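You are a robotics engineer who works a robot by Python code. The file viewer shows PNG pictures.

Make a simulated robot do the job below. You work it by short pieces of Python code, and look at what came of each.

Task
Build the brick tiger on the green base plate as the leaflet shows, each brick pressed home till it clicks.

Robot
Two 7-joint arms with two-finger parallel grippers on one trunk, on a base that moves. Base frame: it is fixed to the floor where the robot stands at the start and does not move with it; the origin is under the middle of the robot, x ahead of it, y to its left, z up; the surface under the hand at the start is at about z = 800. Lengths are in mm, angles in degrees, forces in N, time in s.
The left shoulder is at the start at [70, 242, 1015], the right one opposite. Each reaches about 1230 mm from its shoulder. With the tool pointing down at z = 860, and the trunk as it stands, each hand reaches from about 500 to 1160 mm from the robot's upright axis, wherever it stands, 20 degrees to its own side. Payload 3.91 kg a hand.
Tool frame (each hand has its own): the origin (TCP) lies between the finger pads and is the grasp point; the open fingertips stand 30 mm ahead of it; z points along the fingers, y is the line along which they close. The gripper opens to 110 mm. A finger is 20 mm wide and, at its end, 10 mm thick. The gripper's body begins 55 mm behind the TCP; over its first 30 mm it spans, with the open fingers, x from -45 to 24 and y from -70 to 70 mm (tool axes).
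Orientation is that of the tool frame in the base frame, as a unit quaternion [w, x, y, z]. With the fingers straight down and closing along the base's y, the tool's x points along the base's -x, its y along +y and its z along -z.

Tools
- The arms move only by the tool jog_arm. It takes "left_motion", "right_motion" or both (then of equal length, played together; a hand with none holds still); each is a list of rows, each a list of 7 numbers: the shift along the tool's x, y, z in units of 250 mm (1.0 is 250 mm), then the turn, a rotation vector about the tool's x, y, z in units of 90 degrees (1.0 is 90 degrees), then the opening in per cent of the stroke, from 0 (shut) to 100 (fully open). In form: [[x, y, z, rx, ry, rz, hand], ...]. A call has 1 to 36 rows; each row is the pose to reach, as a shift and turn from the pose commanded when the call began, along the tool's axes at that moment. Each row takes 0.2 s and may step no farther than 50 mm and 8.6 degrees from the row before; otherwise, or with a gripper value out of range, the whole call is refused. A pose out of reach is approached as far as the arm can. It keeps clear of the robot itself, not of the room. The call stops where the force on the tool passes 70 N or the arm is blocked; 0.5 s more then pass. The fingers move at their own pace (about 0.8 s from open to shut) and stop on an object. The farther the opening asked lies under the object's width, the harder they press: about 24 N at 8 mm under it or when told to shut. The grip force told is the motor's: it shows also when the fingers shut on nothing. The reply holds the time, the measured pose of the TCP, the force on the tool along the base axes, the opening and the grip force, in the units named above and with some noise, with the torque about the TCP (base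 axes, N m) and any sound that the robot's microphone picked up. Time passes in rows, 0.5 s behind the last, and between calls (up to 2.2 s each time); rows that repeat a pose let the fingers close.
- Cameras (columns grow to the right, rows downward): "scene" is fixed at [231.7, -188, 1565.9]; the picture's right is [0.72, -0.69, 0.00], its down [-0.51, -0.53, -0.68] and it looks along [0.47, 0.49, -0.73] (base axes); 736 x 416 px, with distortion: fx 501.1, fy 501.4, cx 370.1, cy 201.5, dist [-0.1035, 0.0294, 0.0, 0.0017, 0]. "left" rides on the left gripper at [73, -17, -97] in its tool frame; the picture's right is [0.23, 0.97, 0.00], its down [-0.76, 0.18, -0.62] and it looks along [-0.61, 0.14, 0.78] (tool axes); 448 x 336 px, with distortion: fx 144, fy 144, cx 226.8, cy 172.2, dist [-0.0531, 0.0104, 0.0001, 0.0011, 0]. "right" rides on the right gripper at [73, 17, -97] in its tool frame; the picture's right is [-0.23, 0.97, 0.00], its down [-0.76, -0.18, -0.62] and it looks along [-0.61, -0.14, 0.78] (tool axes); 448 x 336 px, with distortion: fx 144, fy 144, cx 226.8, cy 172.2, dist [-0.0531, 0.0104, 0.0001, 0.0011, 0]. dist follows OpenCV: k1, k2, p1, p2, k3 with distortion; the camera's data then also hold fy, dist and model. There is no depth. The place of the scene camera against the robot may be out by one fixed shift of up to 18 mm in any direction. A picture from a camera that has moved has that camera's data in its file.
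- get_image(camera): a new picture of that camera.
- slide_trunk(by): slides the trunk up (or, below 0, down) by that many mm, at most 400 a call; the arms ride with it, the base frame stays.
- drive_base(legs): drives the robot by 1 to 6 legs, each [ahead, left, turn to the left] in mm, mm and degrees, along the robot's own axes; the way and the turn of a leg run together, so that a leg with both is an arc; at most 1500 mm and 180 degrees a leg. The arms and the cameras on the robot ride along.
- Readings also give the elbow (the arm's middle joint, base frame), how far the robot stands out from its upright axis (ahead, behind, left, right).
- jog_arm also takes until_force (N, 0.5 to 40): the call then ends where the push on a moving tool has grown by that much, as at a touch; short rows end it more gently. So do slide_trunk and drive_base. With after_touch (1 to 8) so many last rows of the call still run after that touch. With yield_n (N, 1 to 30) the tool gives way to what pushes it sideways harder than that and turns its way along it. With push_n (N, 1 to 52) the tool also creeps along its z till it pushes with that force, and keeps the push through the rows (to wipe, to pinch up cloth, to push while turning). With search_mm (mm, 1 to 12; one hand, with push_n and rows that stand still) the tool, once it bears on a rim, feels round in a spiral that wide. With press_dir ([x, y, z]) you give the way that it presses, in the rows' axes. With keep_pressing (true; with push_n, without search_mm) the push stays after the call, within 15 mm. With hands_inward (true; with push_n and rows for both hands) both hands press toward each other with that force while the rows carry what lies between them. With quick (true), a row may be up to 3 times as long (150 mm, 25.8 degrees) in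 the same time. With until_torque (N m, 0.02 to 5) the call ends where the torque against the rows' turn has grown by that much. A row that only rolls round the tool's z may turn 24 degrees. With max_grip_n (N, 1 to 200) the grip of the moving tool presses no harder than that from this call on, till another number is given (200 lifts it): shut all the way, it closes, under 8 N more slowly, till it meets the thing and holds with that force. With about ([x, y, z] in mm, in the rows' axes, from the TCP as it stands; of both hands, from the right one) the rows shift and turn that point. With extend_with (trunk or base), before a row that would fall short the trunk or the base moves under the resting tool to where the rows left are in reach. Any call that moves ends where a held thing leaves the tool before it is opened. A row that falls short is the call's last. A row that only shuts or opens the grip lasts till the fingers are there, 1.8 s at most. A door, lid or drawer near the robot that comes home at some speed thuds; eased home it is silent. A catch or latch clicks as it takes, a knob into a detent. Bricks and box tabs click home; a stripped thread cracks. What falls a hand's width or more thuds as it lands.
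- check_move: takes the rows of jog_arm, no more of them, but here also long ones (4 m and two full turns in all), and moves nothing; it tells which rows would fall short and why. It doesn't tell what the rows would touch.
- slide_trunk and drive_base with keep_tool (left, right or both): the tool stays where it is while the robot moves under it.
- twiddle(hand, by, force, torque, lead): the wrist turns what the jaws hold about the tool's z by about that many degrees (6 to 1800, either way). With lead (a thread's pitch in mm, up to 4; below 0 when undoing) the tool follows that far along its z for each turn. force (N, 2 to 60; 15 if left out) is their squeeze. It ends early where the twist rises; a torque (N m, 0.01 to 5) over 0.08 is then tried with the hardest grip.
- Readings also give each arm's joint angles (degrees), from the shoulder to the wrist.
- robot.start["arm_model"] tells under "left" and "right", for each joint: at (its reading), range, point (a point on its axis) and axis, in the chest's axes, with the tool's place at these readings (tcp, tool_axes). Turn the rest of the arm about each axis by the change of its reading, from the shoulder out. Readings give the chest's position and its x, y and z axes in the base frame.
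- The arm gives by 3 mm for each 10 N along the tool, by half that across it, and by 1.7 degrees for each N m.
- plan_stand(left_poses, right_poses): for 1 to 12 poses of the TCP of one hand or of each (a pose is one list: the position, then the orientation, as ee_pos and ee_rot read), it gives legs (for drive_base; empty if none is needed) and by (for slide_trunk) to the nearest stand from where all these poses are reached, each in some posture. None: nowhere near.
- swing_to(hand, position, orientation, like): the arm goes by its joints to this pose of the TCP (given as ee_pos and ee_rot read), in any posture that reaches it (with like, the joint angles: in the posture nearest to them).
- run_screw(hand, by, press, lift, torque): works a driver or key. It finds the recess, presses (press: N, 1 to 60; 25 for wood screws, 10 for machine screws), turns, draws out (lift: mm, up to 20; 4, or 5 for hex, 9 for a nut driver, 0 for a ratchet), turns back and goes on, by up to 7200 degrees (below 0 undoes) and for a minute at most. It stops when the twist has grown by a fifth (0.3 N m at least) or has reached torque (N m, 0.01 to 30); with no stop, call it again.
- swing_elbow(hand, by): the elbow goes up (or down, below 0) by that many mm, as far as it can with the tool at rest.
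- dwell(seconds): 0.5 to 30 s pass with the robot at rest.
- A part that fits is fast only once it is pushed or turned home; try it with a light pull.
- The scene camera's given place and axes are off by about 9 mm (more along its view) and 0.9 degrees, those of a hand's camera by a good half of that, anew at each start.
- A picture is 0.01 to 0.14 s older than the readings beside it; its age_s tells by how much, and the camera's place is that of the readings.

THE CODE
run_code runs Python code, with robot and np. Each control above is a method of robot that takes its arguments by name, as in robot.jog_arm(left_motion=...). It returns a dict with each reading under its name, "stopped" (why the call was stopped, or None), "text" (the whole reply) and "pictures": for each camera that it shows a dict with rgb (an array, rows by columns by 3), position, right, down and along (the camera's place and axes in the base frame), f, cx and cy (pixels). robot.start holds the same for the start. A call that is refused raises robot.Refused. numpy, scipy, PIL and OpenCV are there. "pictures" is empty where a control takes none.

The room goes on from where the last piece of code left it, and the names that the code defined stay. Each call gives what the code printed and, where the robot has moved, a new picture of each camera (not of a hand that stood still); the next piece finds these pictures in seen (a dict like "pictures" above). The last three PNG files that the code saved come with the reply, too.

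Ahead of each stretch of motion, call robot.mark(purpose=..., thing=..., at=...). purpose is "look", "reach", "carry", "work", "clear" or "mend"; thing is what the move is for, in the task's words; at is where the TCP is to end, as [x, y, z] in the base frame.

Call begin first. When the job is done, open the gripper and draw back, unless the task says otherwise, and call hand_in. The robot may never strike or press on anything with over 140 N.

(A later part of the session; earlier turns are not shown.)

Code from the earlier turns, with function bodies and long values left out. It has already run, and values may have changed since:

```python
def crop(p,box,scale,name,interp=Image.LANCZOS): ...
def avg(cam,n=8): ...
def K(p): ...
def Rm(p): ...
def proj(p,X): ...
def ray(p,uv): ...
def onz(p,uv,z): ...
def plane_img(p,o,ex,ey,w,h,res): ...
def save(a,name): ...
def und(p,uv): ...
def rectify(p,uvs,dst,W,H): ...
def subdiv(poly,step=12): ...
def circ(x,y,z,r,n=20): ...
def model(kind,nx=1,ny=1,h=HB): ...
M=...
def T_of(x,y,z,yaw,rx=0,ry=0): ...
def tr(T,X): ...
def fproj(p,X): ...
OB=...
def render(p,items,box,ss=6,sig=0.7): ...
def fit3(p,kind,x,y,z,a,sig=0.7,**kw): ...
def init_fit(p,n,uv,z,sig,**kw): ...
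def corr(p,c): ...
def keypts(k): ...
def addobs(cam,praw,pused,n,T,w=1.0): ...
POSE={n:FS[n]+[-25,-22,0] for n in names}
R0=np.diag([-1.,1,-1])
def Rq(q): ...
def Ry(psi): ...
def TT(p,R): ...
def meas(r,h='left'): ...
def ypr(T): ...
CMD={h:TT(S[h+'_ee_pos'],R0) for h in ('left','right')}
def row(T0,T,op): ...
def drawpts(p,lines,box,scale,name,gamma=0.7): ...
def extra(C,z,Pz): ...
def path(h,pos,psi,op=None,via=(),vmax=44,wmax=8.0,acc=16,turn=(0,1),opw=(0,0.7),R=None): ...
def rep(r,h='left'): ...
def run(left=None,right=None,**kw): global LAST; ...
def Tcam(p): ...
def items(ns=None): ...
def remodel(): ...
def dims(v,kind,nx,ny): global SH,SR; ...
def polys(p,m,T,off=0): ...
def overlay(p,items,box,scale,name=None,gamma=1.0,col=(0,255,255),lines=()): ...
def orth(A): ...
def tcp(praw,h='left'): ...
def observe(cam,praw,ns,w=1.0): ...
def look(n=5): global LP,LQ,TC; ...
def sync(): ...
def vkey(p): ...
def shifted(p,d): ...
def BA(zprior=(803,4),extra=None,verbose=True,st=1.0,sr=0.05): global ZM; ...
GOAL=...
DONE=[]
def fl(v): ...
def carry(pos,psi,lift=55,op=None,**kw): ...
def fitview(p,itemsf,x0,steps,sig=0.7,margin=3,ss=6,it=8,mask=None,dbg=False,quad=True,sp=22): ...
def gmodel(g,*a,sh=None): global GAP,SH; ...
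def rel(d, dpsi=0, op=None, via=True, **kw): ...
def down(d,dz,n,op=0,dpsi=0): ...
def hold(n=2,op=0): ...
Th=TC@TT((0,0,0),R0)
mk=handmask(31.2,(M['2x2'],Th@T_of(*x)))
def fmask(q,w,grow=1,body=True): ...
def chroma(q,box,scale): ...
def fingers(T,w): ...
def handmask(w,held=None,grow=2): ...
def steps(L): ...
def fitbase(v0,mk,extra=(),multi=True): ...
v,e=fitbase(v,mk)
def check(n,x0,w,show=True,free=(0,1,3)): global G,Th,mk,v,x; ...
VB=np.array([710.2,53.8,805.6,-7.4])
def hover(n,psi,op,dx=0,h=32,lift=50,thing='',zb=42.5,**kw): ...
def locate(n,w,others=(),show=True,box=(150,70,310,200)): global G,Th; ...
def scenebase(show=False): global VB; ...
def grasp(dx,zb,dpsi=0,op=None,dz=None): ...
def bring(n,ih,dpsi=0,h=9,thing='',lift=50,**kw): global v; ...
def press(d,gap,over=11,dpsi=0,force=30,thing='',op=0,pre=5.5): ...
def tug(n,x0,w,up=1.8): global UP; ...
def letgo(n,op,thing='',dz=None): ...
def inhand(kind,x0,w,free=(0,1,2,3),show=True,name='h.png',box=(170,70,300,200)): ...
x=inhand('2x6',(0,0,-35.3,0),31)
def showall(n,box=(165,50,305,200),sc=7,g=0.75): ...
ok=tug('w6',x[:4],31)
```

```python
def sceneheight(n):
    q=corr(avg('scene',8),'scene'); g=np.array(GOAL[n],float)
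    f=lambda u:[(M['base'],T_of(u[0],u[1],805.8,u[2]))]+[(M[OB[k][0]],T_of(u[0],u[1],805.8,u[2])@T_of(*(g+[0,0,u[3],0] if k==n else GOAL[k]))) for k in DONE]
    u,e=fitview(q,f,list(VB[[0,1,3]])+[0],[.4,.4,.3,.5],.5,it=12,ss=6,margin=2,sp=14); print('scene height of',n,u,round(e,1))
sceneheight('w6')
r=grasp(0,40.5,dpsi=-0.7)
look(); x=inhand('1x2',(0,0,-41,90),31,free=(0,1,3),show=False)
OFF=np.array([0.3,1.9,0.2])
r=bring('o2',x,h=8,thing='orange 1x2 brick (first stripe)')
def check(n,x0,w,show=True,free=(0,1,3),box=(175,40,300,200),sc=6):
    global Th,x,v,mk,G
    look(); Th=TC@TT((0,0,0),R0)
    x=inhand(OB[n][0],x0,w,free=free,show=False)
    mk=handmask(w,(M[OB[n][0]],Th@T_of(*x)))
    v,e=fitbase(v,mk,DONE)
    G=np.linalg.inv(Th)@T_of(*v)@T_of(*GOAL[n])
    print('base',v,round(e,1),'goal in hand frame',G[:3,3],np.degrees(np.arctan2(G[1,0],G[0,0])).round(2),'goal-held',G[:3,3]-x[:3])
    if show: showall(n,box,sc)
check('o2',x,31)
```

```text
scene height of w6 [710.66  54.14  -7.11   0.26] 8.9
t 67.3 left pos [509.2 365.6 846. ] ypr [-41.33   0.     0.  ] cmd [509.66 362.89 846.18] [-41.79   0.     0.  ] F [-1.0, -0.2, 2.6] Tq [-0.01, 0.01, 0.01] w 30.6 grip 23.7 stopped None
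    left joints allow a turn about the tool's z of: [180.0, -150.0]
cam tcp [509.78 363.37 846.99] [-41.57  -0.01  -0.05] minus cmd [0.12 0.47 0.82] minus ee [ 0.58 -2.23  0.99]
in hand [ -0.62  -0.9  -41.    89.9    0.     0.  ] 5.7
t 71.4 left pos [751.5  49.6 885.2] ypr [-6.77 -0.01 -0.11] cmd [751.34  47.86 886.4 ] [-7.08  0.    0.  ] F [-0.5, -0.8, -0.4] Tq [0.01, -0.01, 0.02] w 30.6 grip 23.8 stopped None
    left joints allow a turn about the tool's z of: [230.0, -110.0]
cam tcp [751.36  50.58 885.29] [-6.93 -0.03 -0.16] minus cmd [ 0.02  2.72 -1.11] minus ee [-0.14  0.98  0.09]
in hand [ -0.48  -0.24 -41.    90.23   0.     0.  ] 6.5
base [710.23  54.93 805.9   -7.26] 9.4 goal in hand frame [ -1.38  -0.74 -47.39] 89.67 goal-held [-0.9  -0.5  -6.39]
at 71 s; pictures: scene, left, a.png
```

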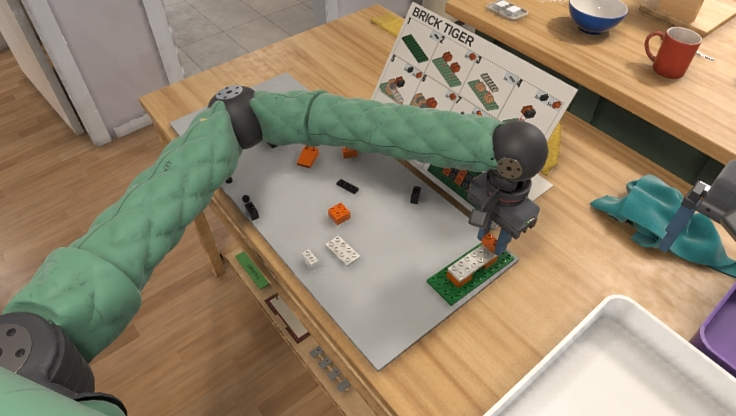

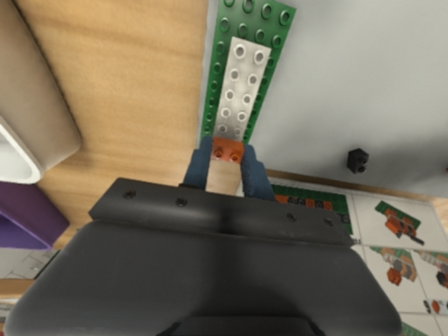

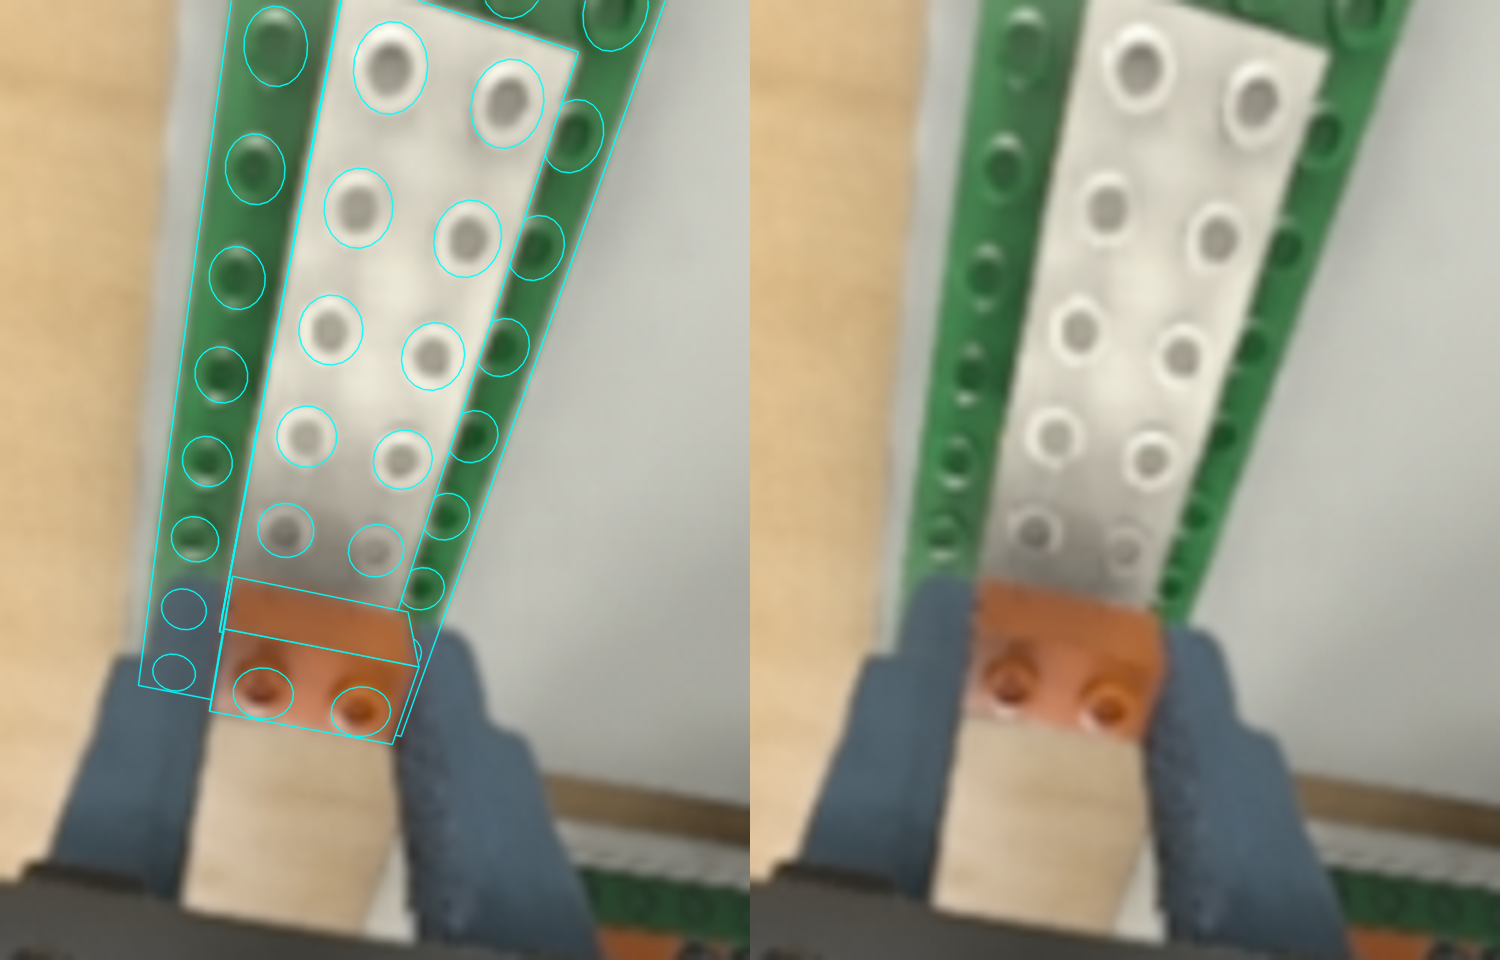

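```python
r=press((-0.3,-0.1),6.4,over=8.5,force=26,thing='orange 1x2 brick (first stripe)')
check('o2',x,31)
if 'click' in r['text']: ok=tug('o2',x,31); print(ok)
```

```text
t 73.0 left pos [751.1  51.2 877.5] ypr [-6.77 -0.24 -0.22] cmd [751.03  47.8  871.5 ] [-7.08  0.    0.  ] F [0.3, 3.5, 17.6] Tq [0.04, 0.02, 0.02] w 30.6 grip 24.2 stopped None
    left joints allow a turn about the tool's z of: [230.0, -110.0] | heard: click
cam tcp [749.89  48.77 880.39] [-6.85 -0.11 -0.17] minus cmd [-1.14  0.97  8.89] minus ee [-1.21 -2.43  2.89]
in hand [ -0.56  -0.21 -41.    89.92   0.     0.  ] 6.3
base [709.77  53.23 807.06  -7.13] 8.7 goal in hand frame [ -0.45  -0.43 -41.34] 89.71 goal-held [ 0.12 -0.22 -0.34]
t 74.1 left pos [751.4  50.5 880.5] ypr [-6.77 -0.01 -0.11] cmd [751.07  48.32 881.02] [-7.08  0.    0.  ] F [0.1, -0.9, -0.9] Tq [-0.01, -0.02, 0.02] w 30.6 grip 23.7 stopped None
    left joints allow a turn about the tool's z of: [230.0, -110.0]
cam tcp [751.22  50.62 880.45] [-6.99 -0.   -0.16] minus cmd [ 0.15  2.3  -0.56] minus ee [-0.18  0.12 -0.05]
in hand [ -0.57  -0.19 -41.    90.17   0.     0.  ] 6.3
base [711.02  55.27 806.84  -7.13] 9.0 goal in hand frame [ -0.47  -0.26 -41.62] 89.86 goal-held [ 0.1  -0.07 -0.62]
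build moved against the hand by [-0.02  0.17 -0.28]
True
at 74 s; pictures: scene, left, a.png
```

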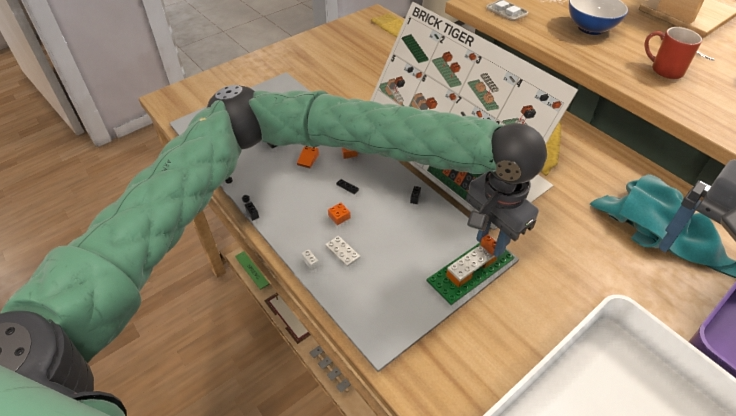

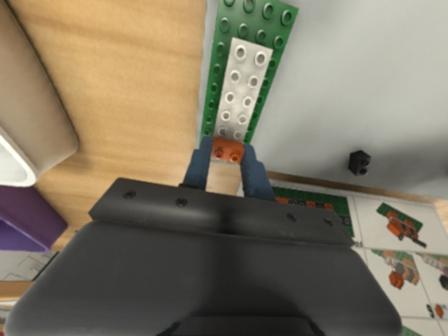

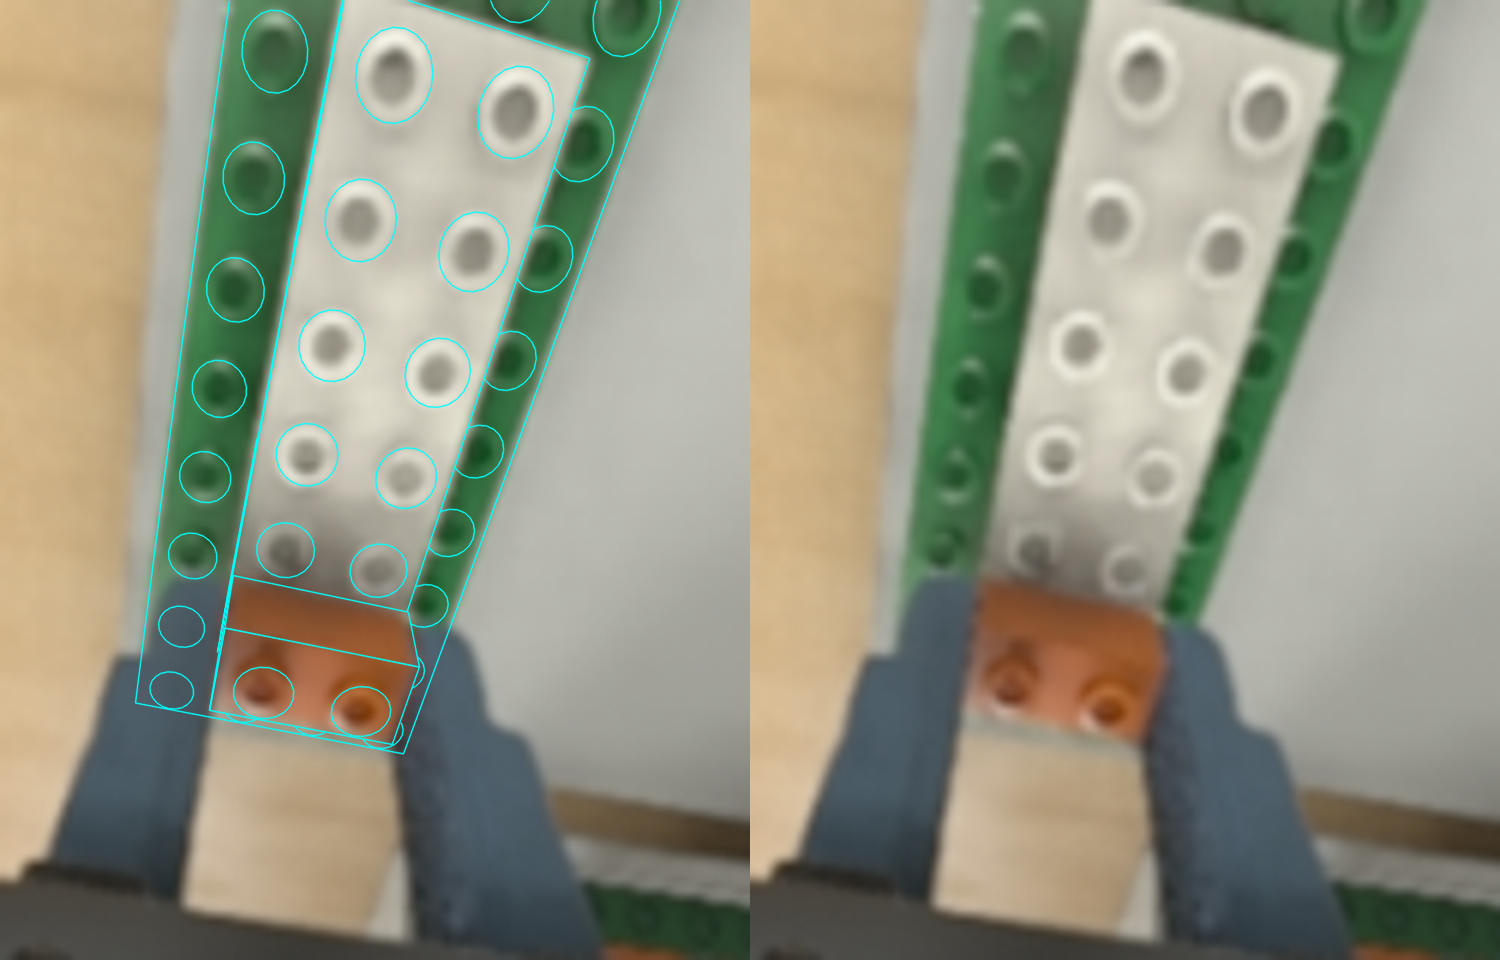

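```python
OFF=np.array([0.1,1.7,-0.6])
r=letgo('o2',42,'orange 1x2 brick (first stripe)')
r=hover('k1',POSE['k1'][2]-90,44,dx=4,h=32,thing='black 1x2 brick (second stripe)',lift=36,turn=(0.12,0.97))
u=locate('k1',44)
scenebase()
```

```text
t 74.7 left pos [749.3  50.2 877.6] ypr [-6.77  0.    0.  ] cmd [751.07  48.32 879.22] [-7.08  0.    0.  ] F [0.4, 0.4, 0.3] Tq [-0.02, 0.02, -0.02] w 41.8 grip 0.0 stopped None
    left joints allow a turn about the tool's z of: [230.0, -110.0]
t 78.0 left pos [765.4 249.1 871.6] ypr [-59.08  -0.1    0.06] cmd [767.1  245.48 872.7 ] [-59.44   0.     0.  ] F [-0.9, -0.3, 0.6] Tq [0.0, 0.01, 0.02] w 44.8 grip 0.0 stopped None
    left joints allow a turn about the tool's z of: [160.0, -170.0]
cam tcp [765.58 246.53 872.6 ] [-59.29   0.     0.01] minus cmd [-1.52  1.06 -0.1 ] minus ee [ 0.18 -2.57  1.  ]
k1 [769.08 245.1   30.34] 4.6 zm 806.0 in hand frame [  3.02   2.26 -66.6 ] 89.63
free z (array([771.48, 242.58, 799.24,  30.1 ]), np.float64(3.038313860097961))
scene base [711.48  55.14  -7.03] 8.9
at 78 s; pictures: scene, left, a.png
```

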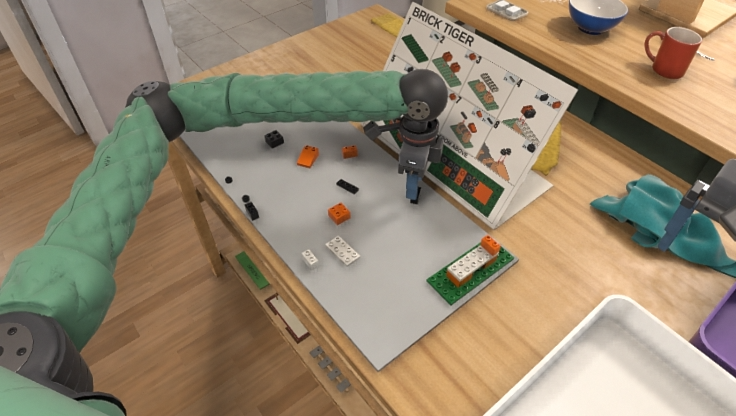

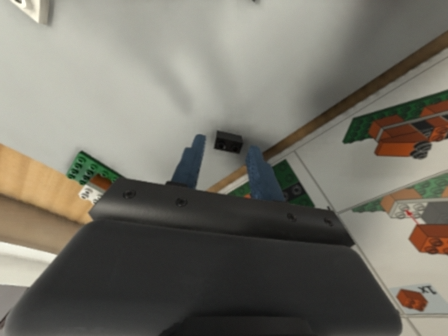

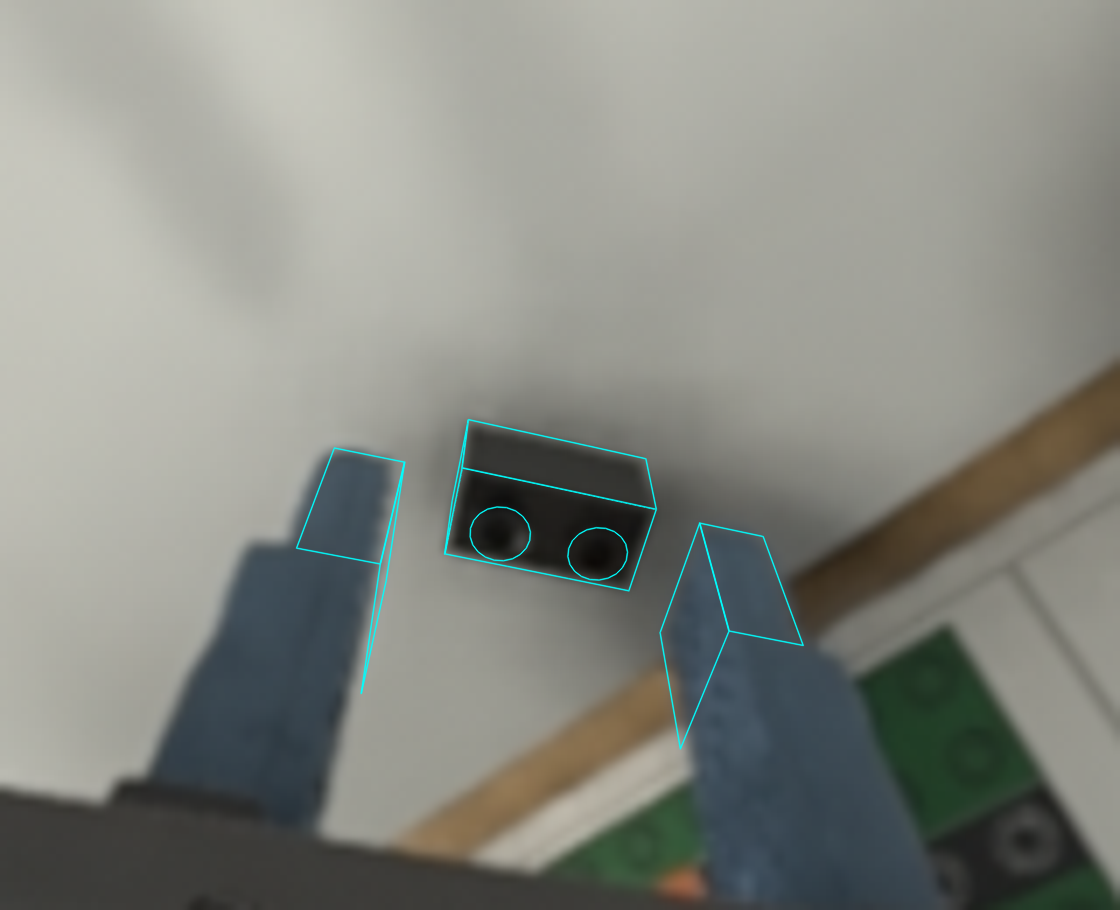

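```python
def bring(n,ih,dpsi=0,h=9,thing='',lift=50,back=(0,0),**kw):
    global v
    v=VB.copy(); psi=VB[3]+0.4+dpsi
    g=tr(T_of(*VB),GOAL[n][:3])-T_of(0,0,0,psi)[:3,:3]@np.array([ih[0],-0.3,ih[2]])
    robot.mark(purpose='carry',thing=thing,at=fl(g))
    return run(left=carry(g+T_of(*VB)[:3,:3]@[back[0],back[1],h]-OFF,psi,lift,acc=12,turn=kw.pop('turn',(0.08,0.85)),**kw))
r=grasp(4.2,40.5,dpsi=-0.2)
look(); x=inhand('1x2',(4,0,-41,90),31,free=(0,1,3),show=False)
if x[0]>2.8:
    r=bring('k1',x,h=8.5,back=(-3,0),thing='black 1x2 brick (second stripe)')
    check('k1',x,31,box=(185,90,285,200),sc=8)
```

```text
t 80.2 left pos [767.1 248.8 845.8] ypr [-59.59   0.08  -0.31] cmd [768.44 247.65 846.6 ] [-59.64   0.     0.  ] F [-1.0, 0.7, -0.9] Tq [-0.03, 0.0, 0.01] w 30.8 grip 23.4 stopped None
    left joints allow a turn about the tool's z of: [160.0, -180.0]
cam tcp [767.45 248.51 846.65] [-59.55   0.03  -0.38] minus cmd [-1.    0.87  0.05] minus ee [ 0.35 -0.29  0.85]
in hand [  3.53  -0.54 -41.    88.42   0.     0.  ] 3.0
t 83.9 left pos [728.3  53.4 885.6] ypr [-7.    0.09 -0.35] cmd [728.43  51.02 887.7 ] [-7.13  0.    0.  ] F [-0.1, -0.2, -0.1] Tq [-0.01, -0.04, -0.02] w 30.8 grip 24.1 stopped None
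    left joints allow a turn about the tool's z of: [230.0, -110.0]
cam tcp [728.94  52.86 887.72] [-7.17  0.18 -0.2 ] minus cmd [0.51 1.83 0.02] minus ee [ 0.64 -0.54  2.12]
in hand [  3.9    0.3  -41.    90.93   0.     0.  ] 7.2
base [710.14  55.22 805.65  -7.05] 8.0 goal in hand frame [  5.21   0.23 -50.05] 90.12 goal-held [ 1.31 -0.06 -9.05]
at 84 s; pictures: scene, left, a.png
```

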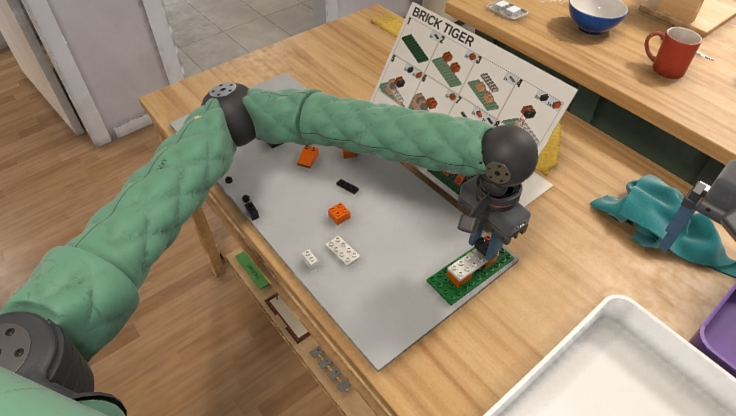

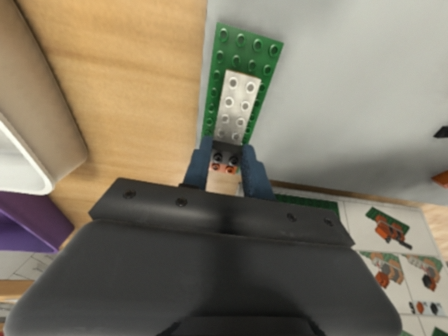

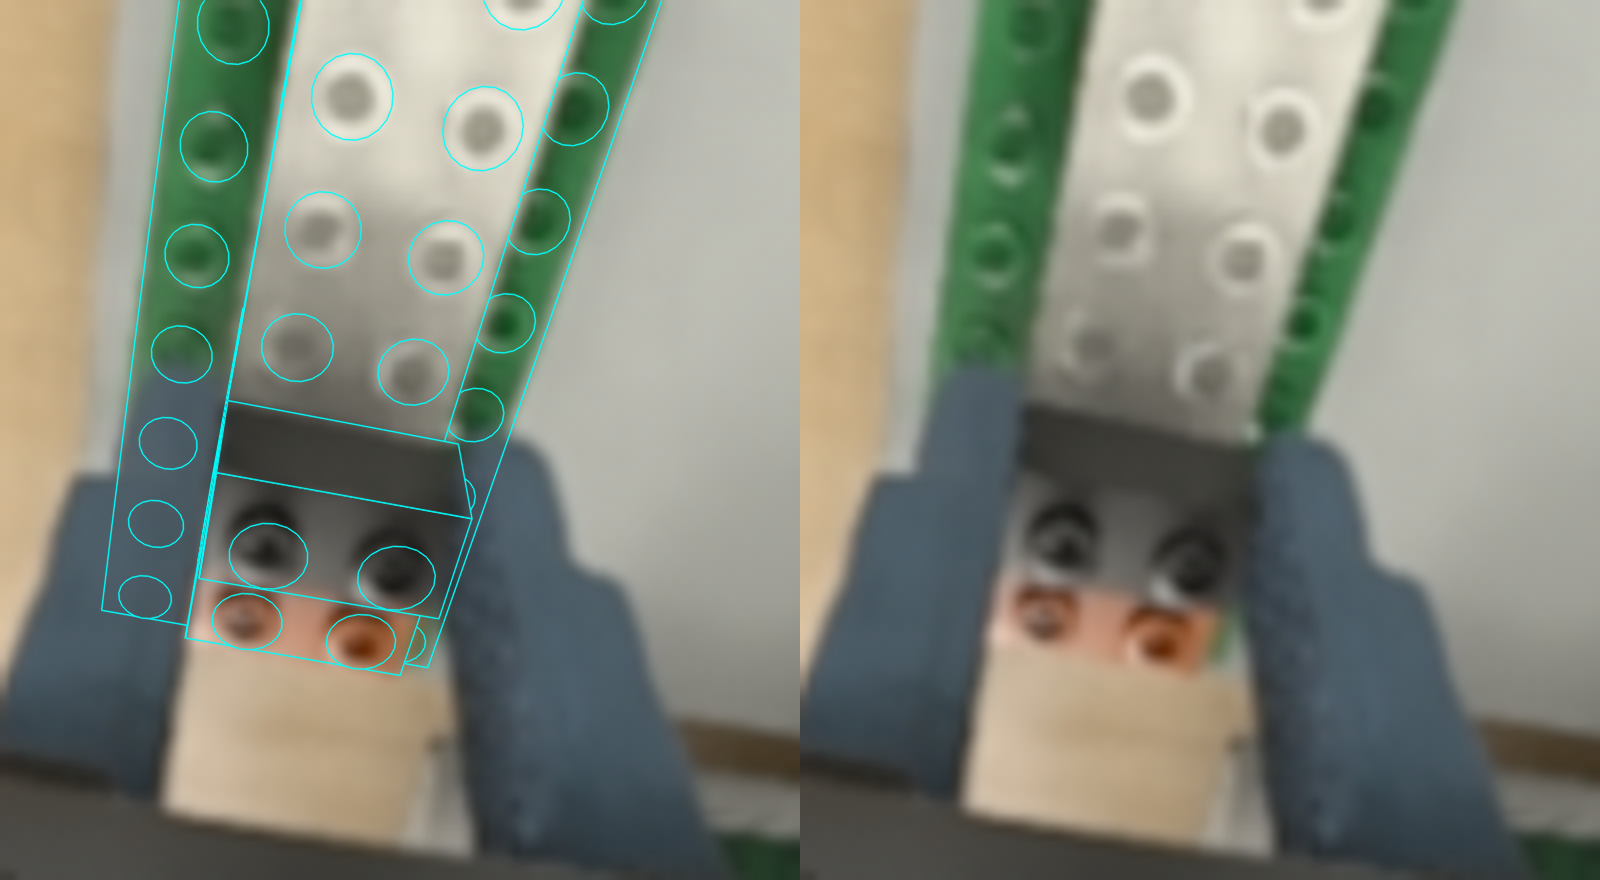

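```python
r=press((1.35,0.4),9.0,over=8.5,force=26,thing='black 1x2 brick (second stripe)')
check('k1',x,31,box=(185,90,285,200),sc=8)
if 'click' in r['text']: ok=tug('k1',x,31,up=2.2); print(ok)
```

```text
t 85.9 left pos [729.3  54.4 881.4] ypr [-7.11 -0.36 -0.32] cmd [729.82  51.25 870.2 ] [-7.13  0.    0.  ] F [-3.4, -3.1, 23.6] Tq [-0.08, -0.1, -0.01] w 30.8 grip 23.5 stopped None
    left joints allow a turn about the tool's z of: [230.0, -110.0]
cam tcp [729.1   52.28 883.06] [-7.16 -0.35 -0.3 ] minus cmd [-0.71  1.03 12.86] minus ee [-0.2  -2.12  1.66]
in hand [  3.81   0.26 -41.    90.63   0.     0.  ] 6.0
base [710.27  54.62 807.24  -6.94] 7.8 goal in hand frame [  4.75   0.3  -43.86] 90.22 goal-held [ 0.94  0.05 -2.86]
at 86 s; pictures: scene, left, a.png
```

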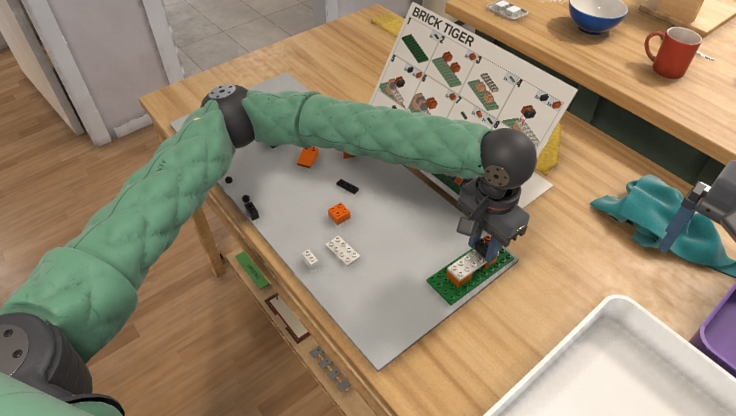

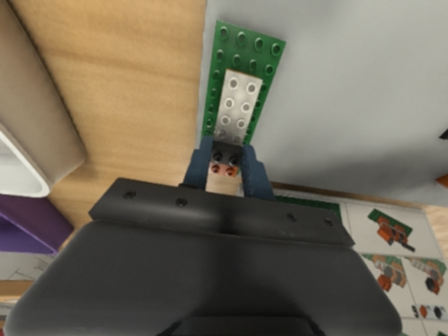

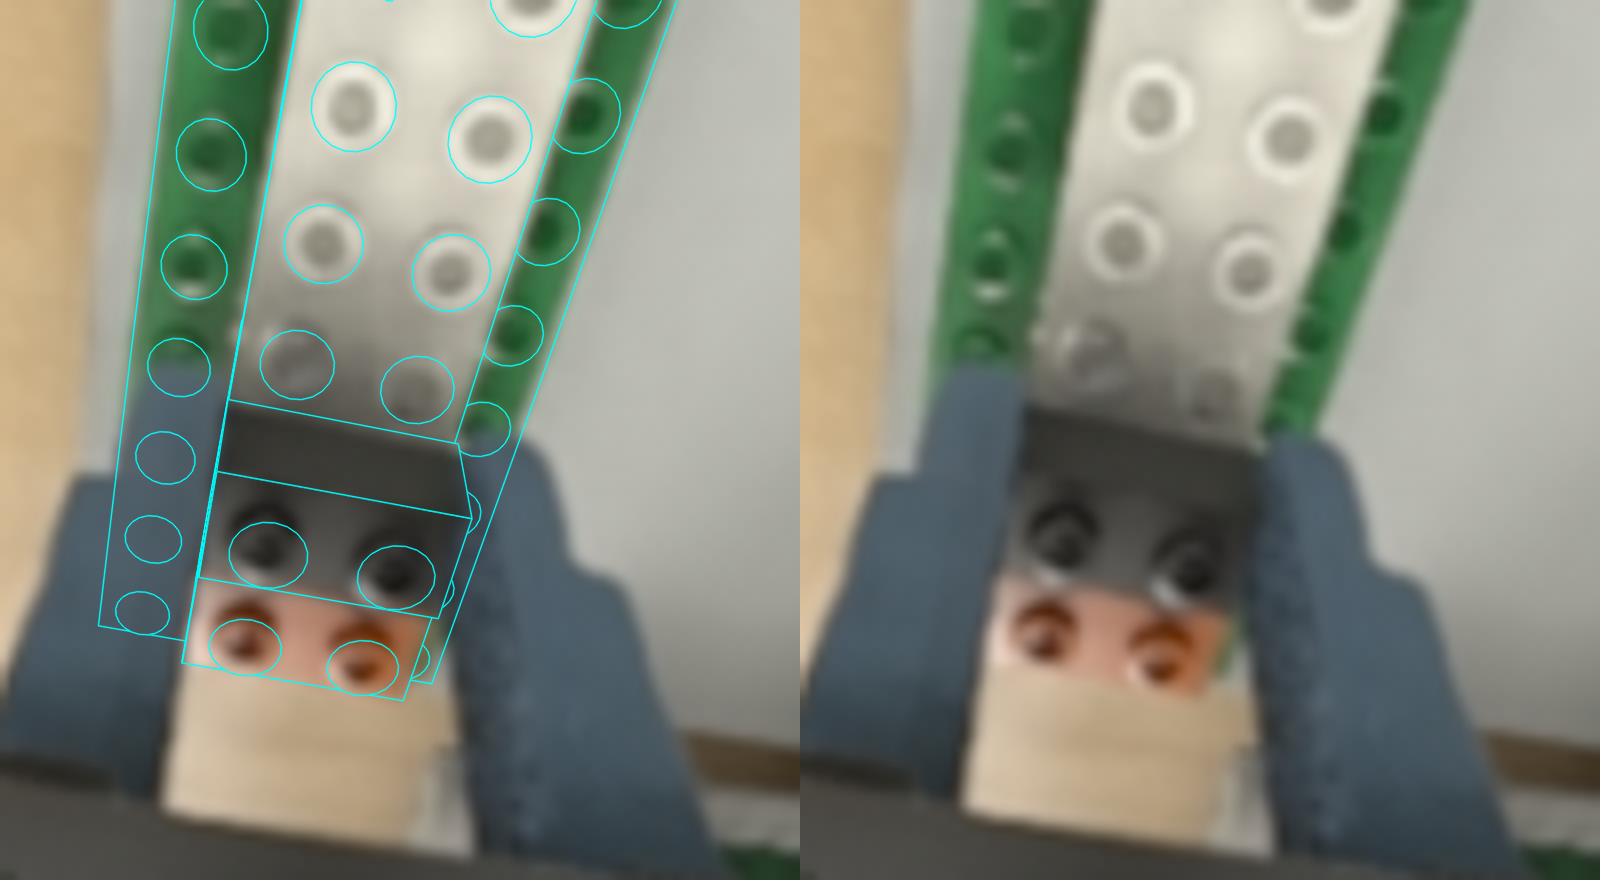

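```python
robot.mark(purpose='mend',thing='black 1x2 brick (second stripe)',at=fl(TC[:3,3]+[0.9,0,-3]))
r=run(left=steps([(0,0,6.5,0),(0,0,12,0),(0.6,-0.1,13,0)]))
check('k1',x,31,box=(185,90,285,200),sc=8)
```

```text
t 86.9 left pos [730.5  55.  882.2] ypr [-7.    0.22 -0.13] cmd [730.4   51.08 883.2 ] [-7.13  0.    0.  ] F [-0.2, -0.3, -0.7] Tq [0.01, 0.01, 0.0] w 30.8 grip 24.4 stopped None
    left joints allow a turn about the tool's z of: [230.0, -110.0]
cam tcp [730.12  54.28 884.14] [-7.07  0.2  -0.03] minus cmd [-0.28  3.2   0.94] minus ee [-0.38 -0.72  1.94]
in hand [  4.04   0.3  -41.    89.91   0.     0.  ] 7.2
base [710.29  56.89 806.06  -7.17] 8.3 goal in hand frame [  4.16   0.13 -46.07] 89.9 goal-held [ 0.12 -0.17 -5.07]
at 87 s; pictures: scene, a.png
```

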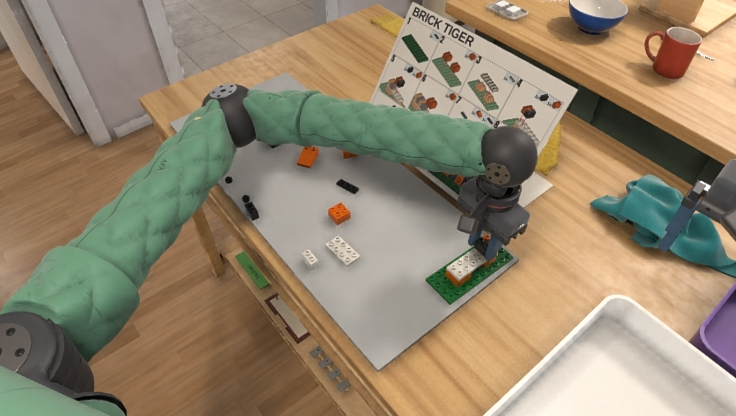

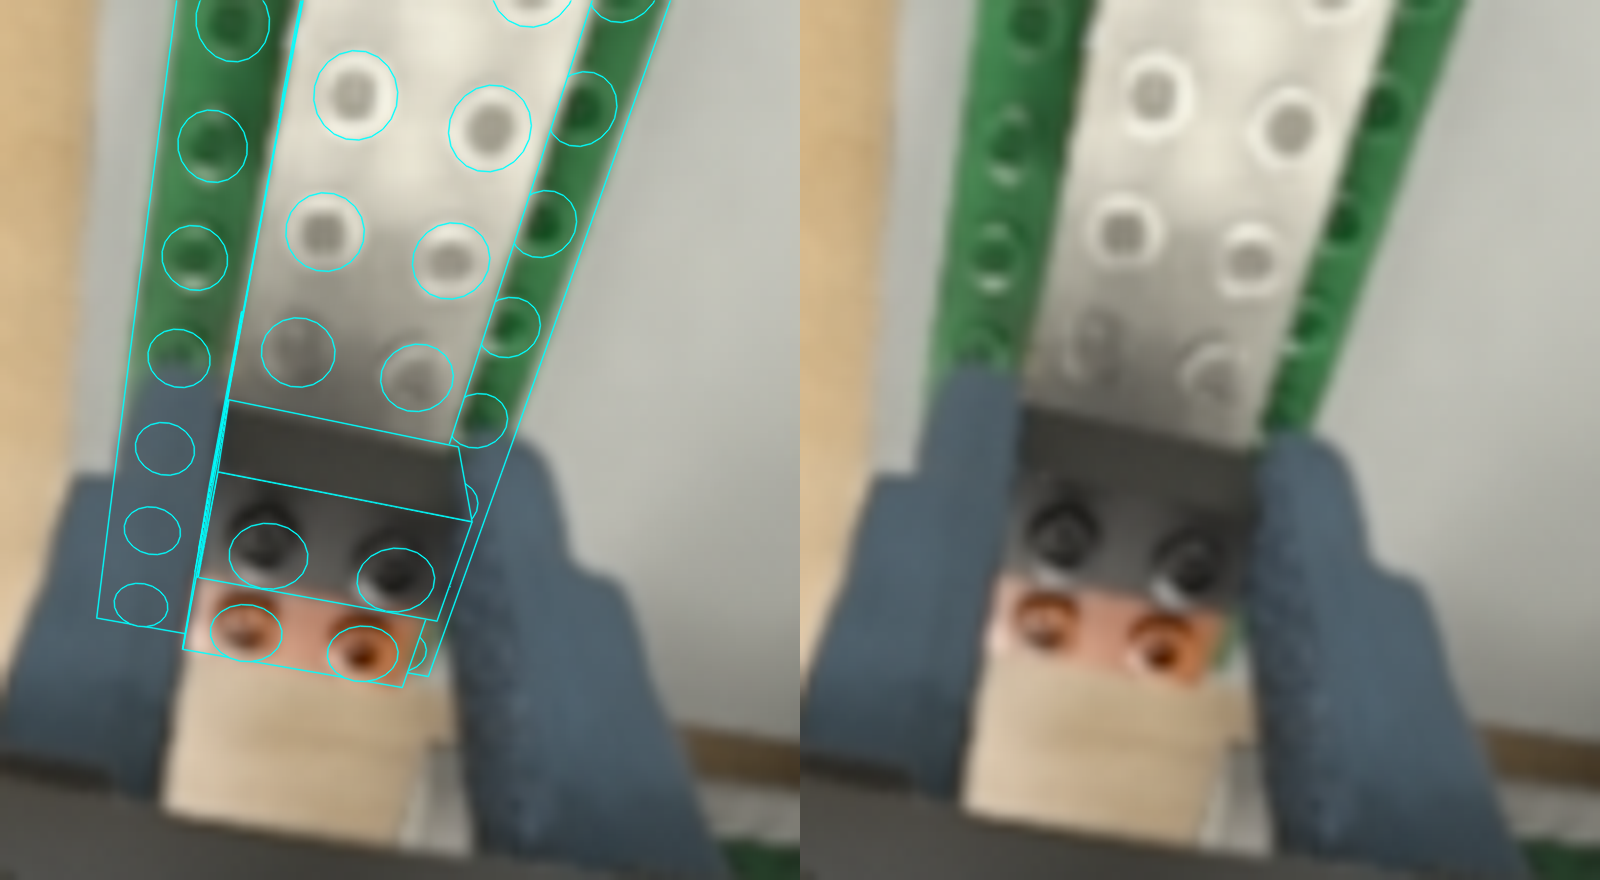

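```python
r=press((0.6,0.1),5.0,over=8.5,force=26,thing='black 1x2 brick (second stripe)')
check('k1',x,31,box=(185,90,285,200),sc=8)
if 'click' in r['text']: ok=tug('k1',x,31,up=2.2); print(ok)
```

```text
t 88.9 left pos [731.3  52.6 879.9] ypr [-7.   -0.22  0.13] cmd [731.01  51.1  869.7 ] [-7.13  0.    0.  ] F [0.5, -0.1, 1.7] Tq [-0.04, -0.05, 0.0] w 30.8 grip 23.7 stopped stopped in row 6 (left hand): the force on the tool changed by as much as was asked; the commanded pose now lies on the row's line, as far along as the tool got
    left joints allow a turn about the tool's z of: [230.0, -110.0] | stopped in row 6 (left hand): the force on the tool changed by as much as was asked; the commanded pose now lies on the row's line, as far along as the tool got
cam tcp [729.98  51.65 881.05] [-7.17 -0.17  0.13] minus cmd [-1.03  0.55 11.35] minus ee [-1.32 -0.95  1.15]
in hand [  4.09   0.36 -41.    88.71   0.     0.  ] 6.9
base [709.89  55.61 804.93  -7.46] 7.8 goal in hand frame [  3.44   1.19 -44.14] 89.7 goal-held [-0.65  0.83 -3.14]
at 89 s; pictures: scene, a.png
```

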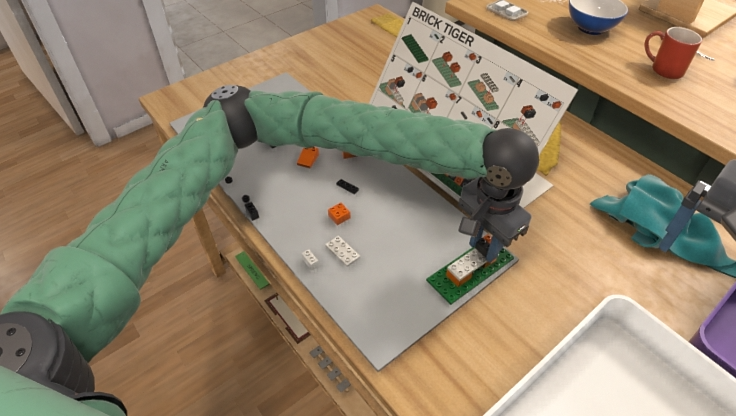

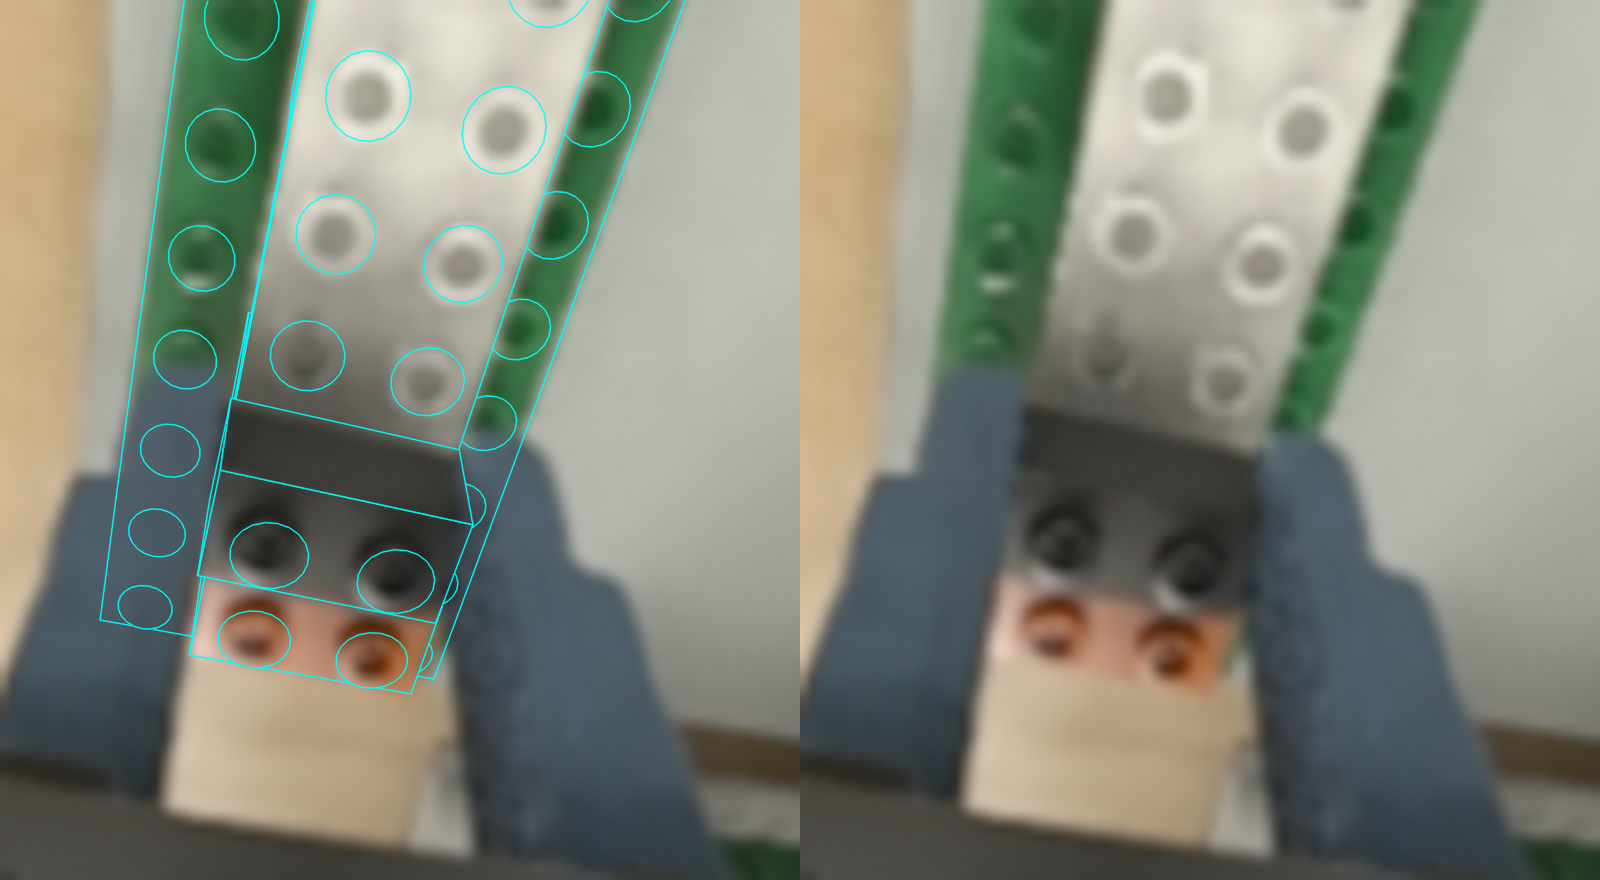

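```python
CMD['left'][2,3]=880.4
r=run(left=steps([(-0.1,0.7,-0.1,0),(-0.2,1.3,-0.5,0),(-0.2,1.3,-1.6,0)]))
check('k1',(4,0,-41,90),31,box=(185,90,285,200),sc=8,free=(0,1))
```

```text
t 89.7 left pos [731.3  54.5 879.7] ypr [-7.   -0.1   0.24] cmd [730.97  52.42 878.8 ] [-7.13  0.    0.  ] F [-0.4, 1.0, 3.5] Tq [-0.04, 0.03, 0.04] w 30.8 grip 23.7 stopped None
    left joints allow a turn about the tool's z of: [230.0, -110.0]
cam tcp [732.42  52.67 881.8 ] [-7.01 -0.2   0.15] minus cmd [1.45 0.26 3.  ] minus ee [ 1.12 -1.83  2.1 ]
in hand [  4.11   0.39 -41.    90.     0.     0.  ] 6.3
base [712.28  55.07 807.34  -7.29] 8.5 goal in hand frame [  3.57  -0.31 -42.47] 89.73 goal-held [-0.54 -0.7  -1.47]
at 90 s; pictures: scene, a.png
```

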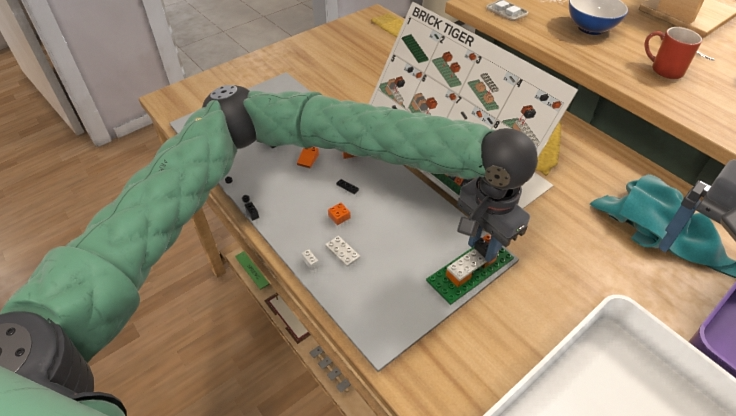

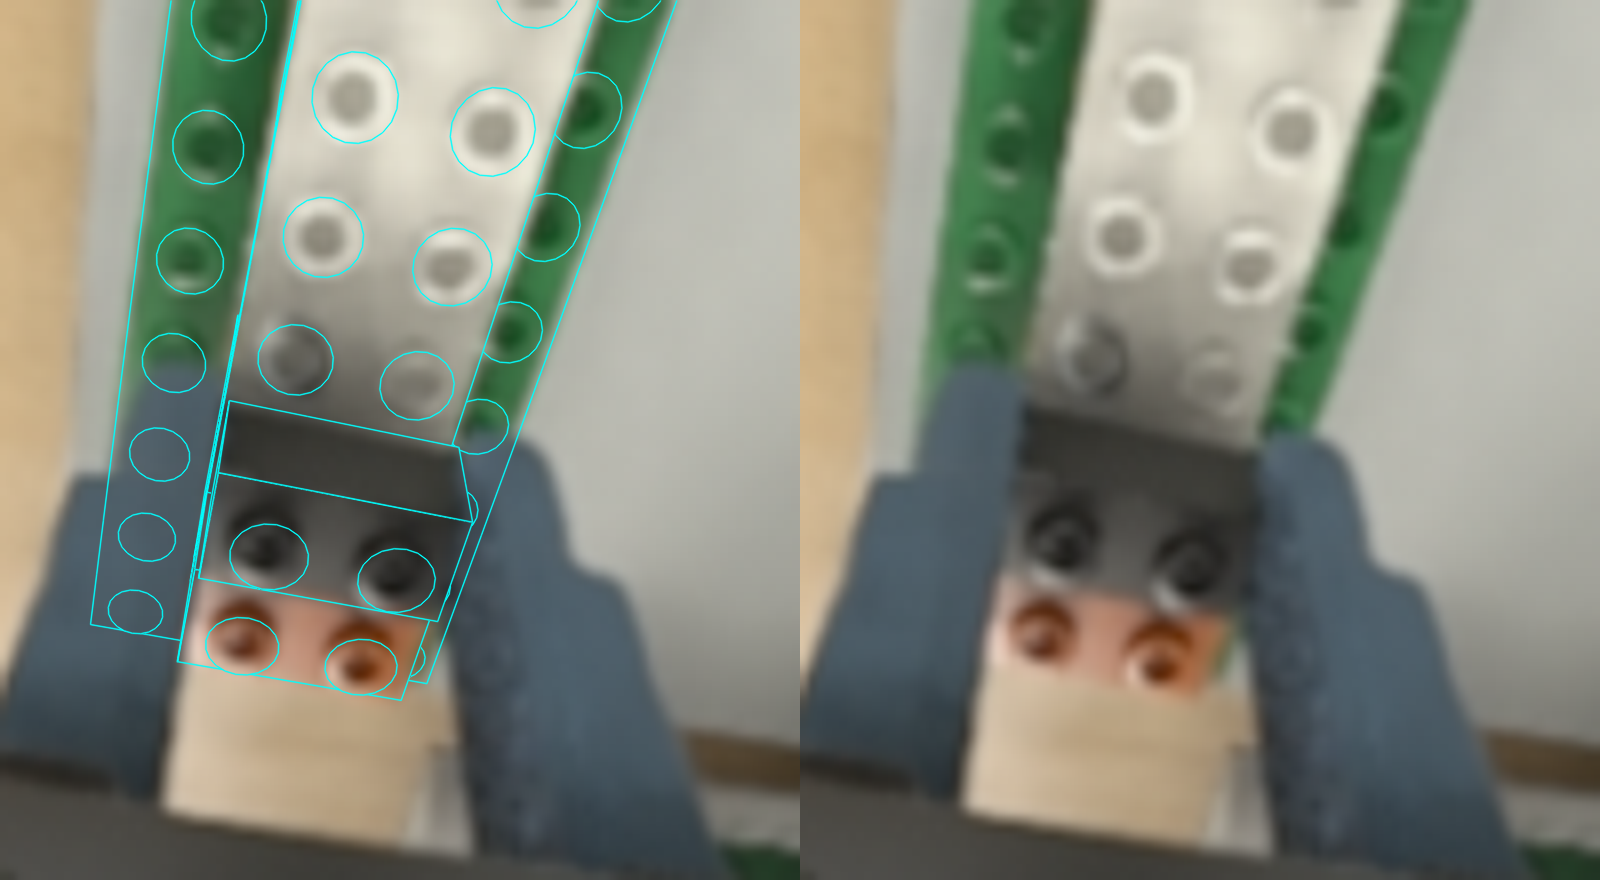

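```python
r=press((0,0),1.8,over=6.5,force=30,thing='black 1x2 brick (second stripe)')
check('k1',(4,0,-41,90),31,box=(185,90,285,200),sc=8,free=(0,1))
if 'click' in r['text']: ok=tug('k1',x,31,up=2.2); print(ok)
```

```text
t 90.7 left pos [731.3  55.3 877.1] ypr [-7.   -0.34  0.14] cmd [730.97  52.42 870.5 ] [-7.13  0.    0.  ] F [-1.6, 0.5, 12.4] Tq [-0.12, 0.11, 0.04] w 30.8 grip 23.6 stopped None
    left joints allow a turn about the tool's z of: [230.0, -110.0]
cam tcp [731.78  53.37 877.73] [-6.94 -0.26 -0.01] minus cmd [0.81 0.95 7.23] minus ee [ 0.48 -1.93  0.63]
in hand [  4.29   0.27 -41.    90.     0.     0.  ] 5.9
base [711.73  55.64 805.81  -7.13] 7.9 goal in hand frame [  3.64  -0.24 -39.94] 89.81 goal-held [-0.65 -0.51  1.06]
at 91 s; pictures: scene, a.png
```

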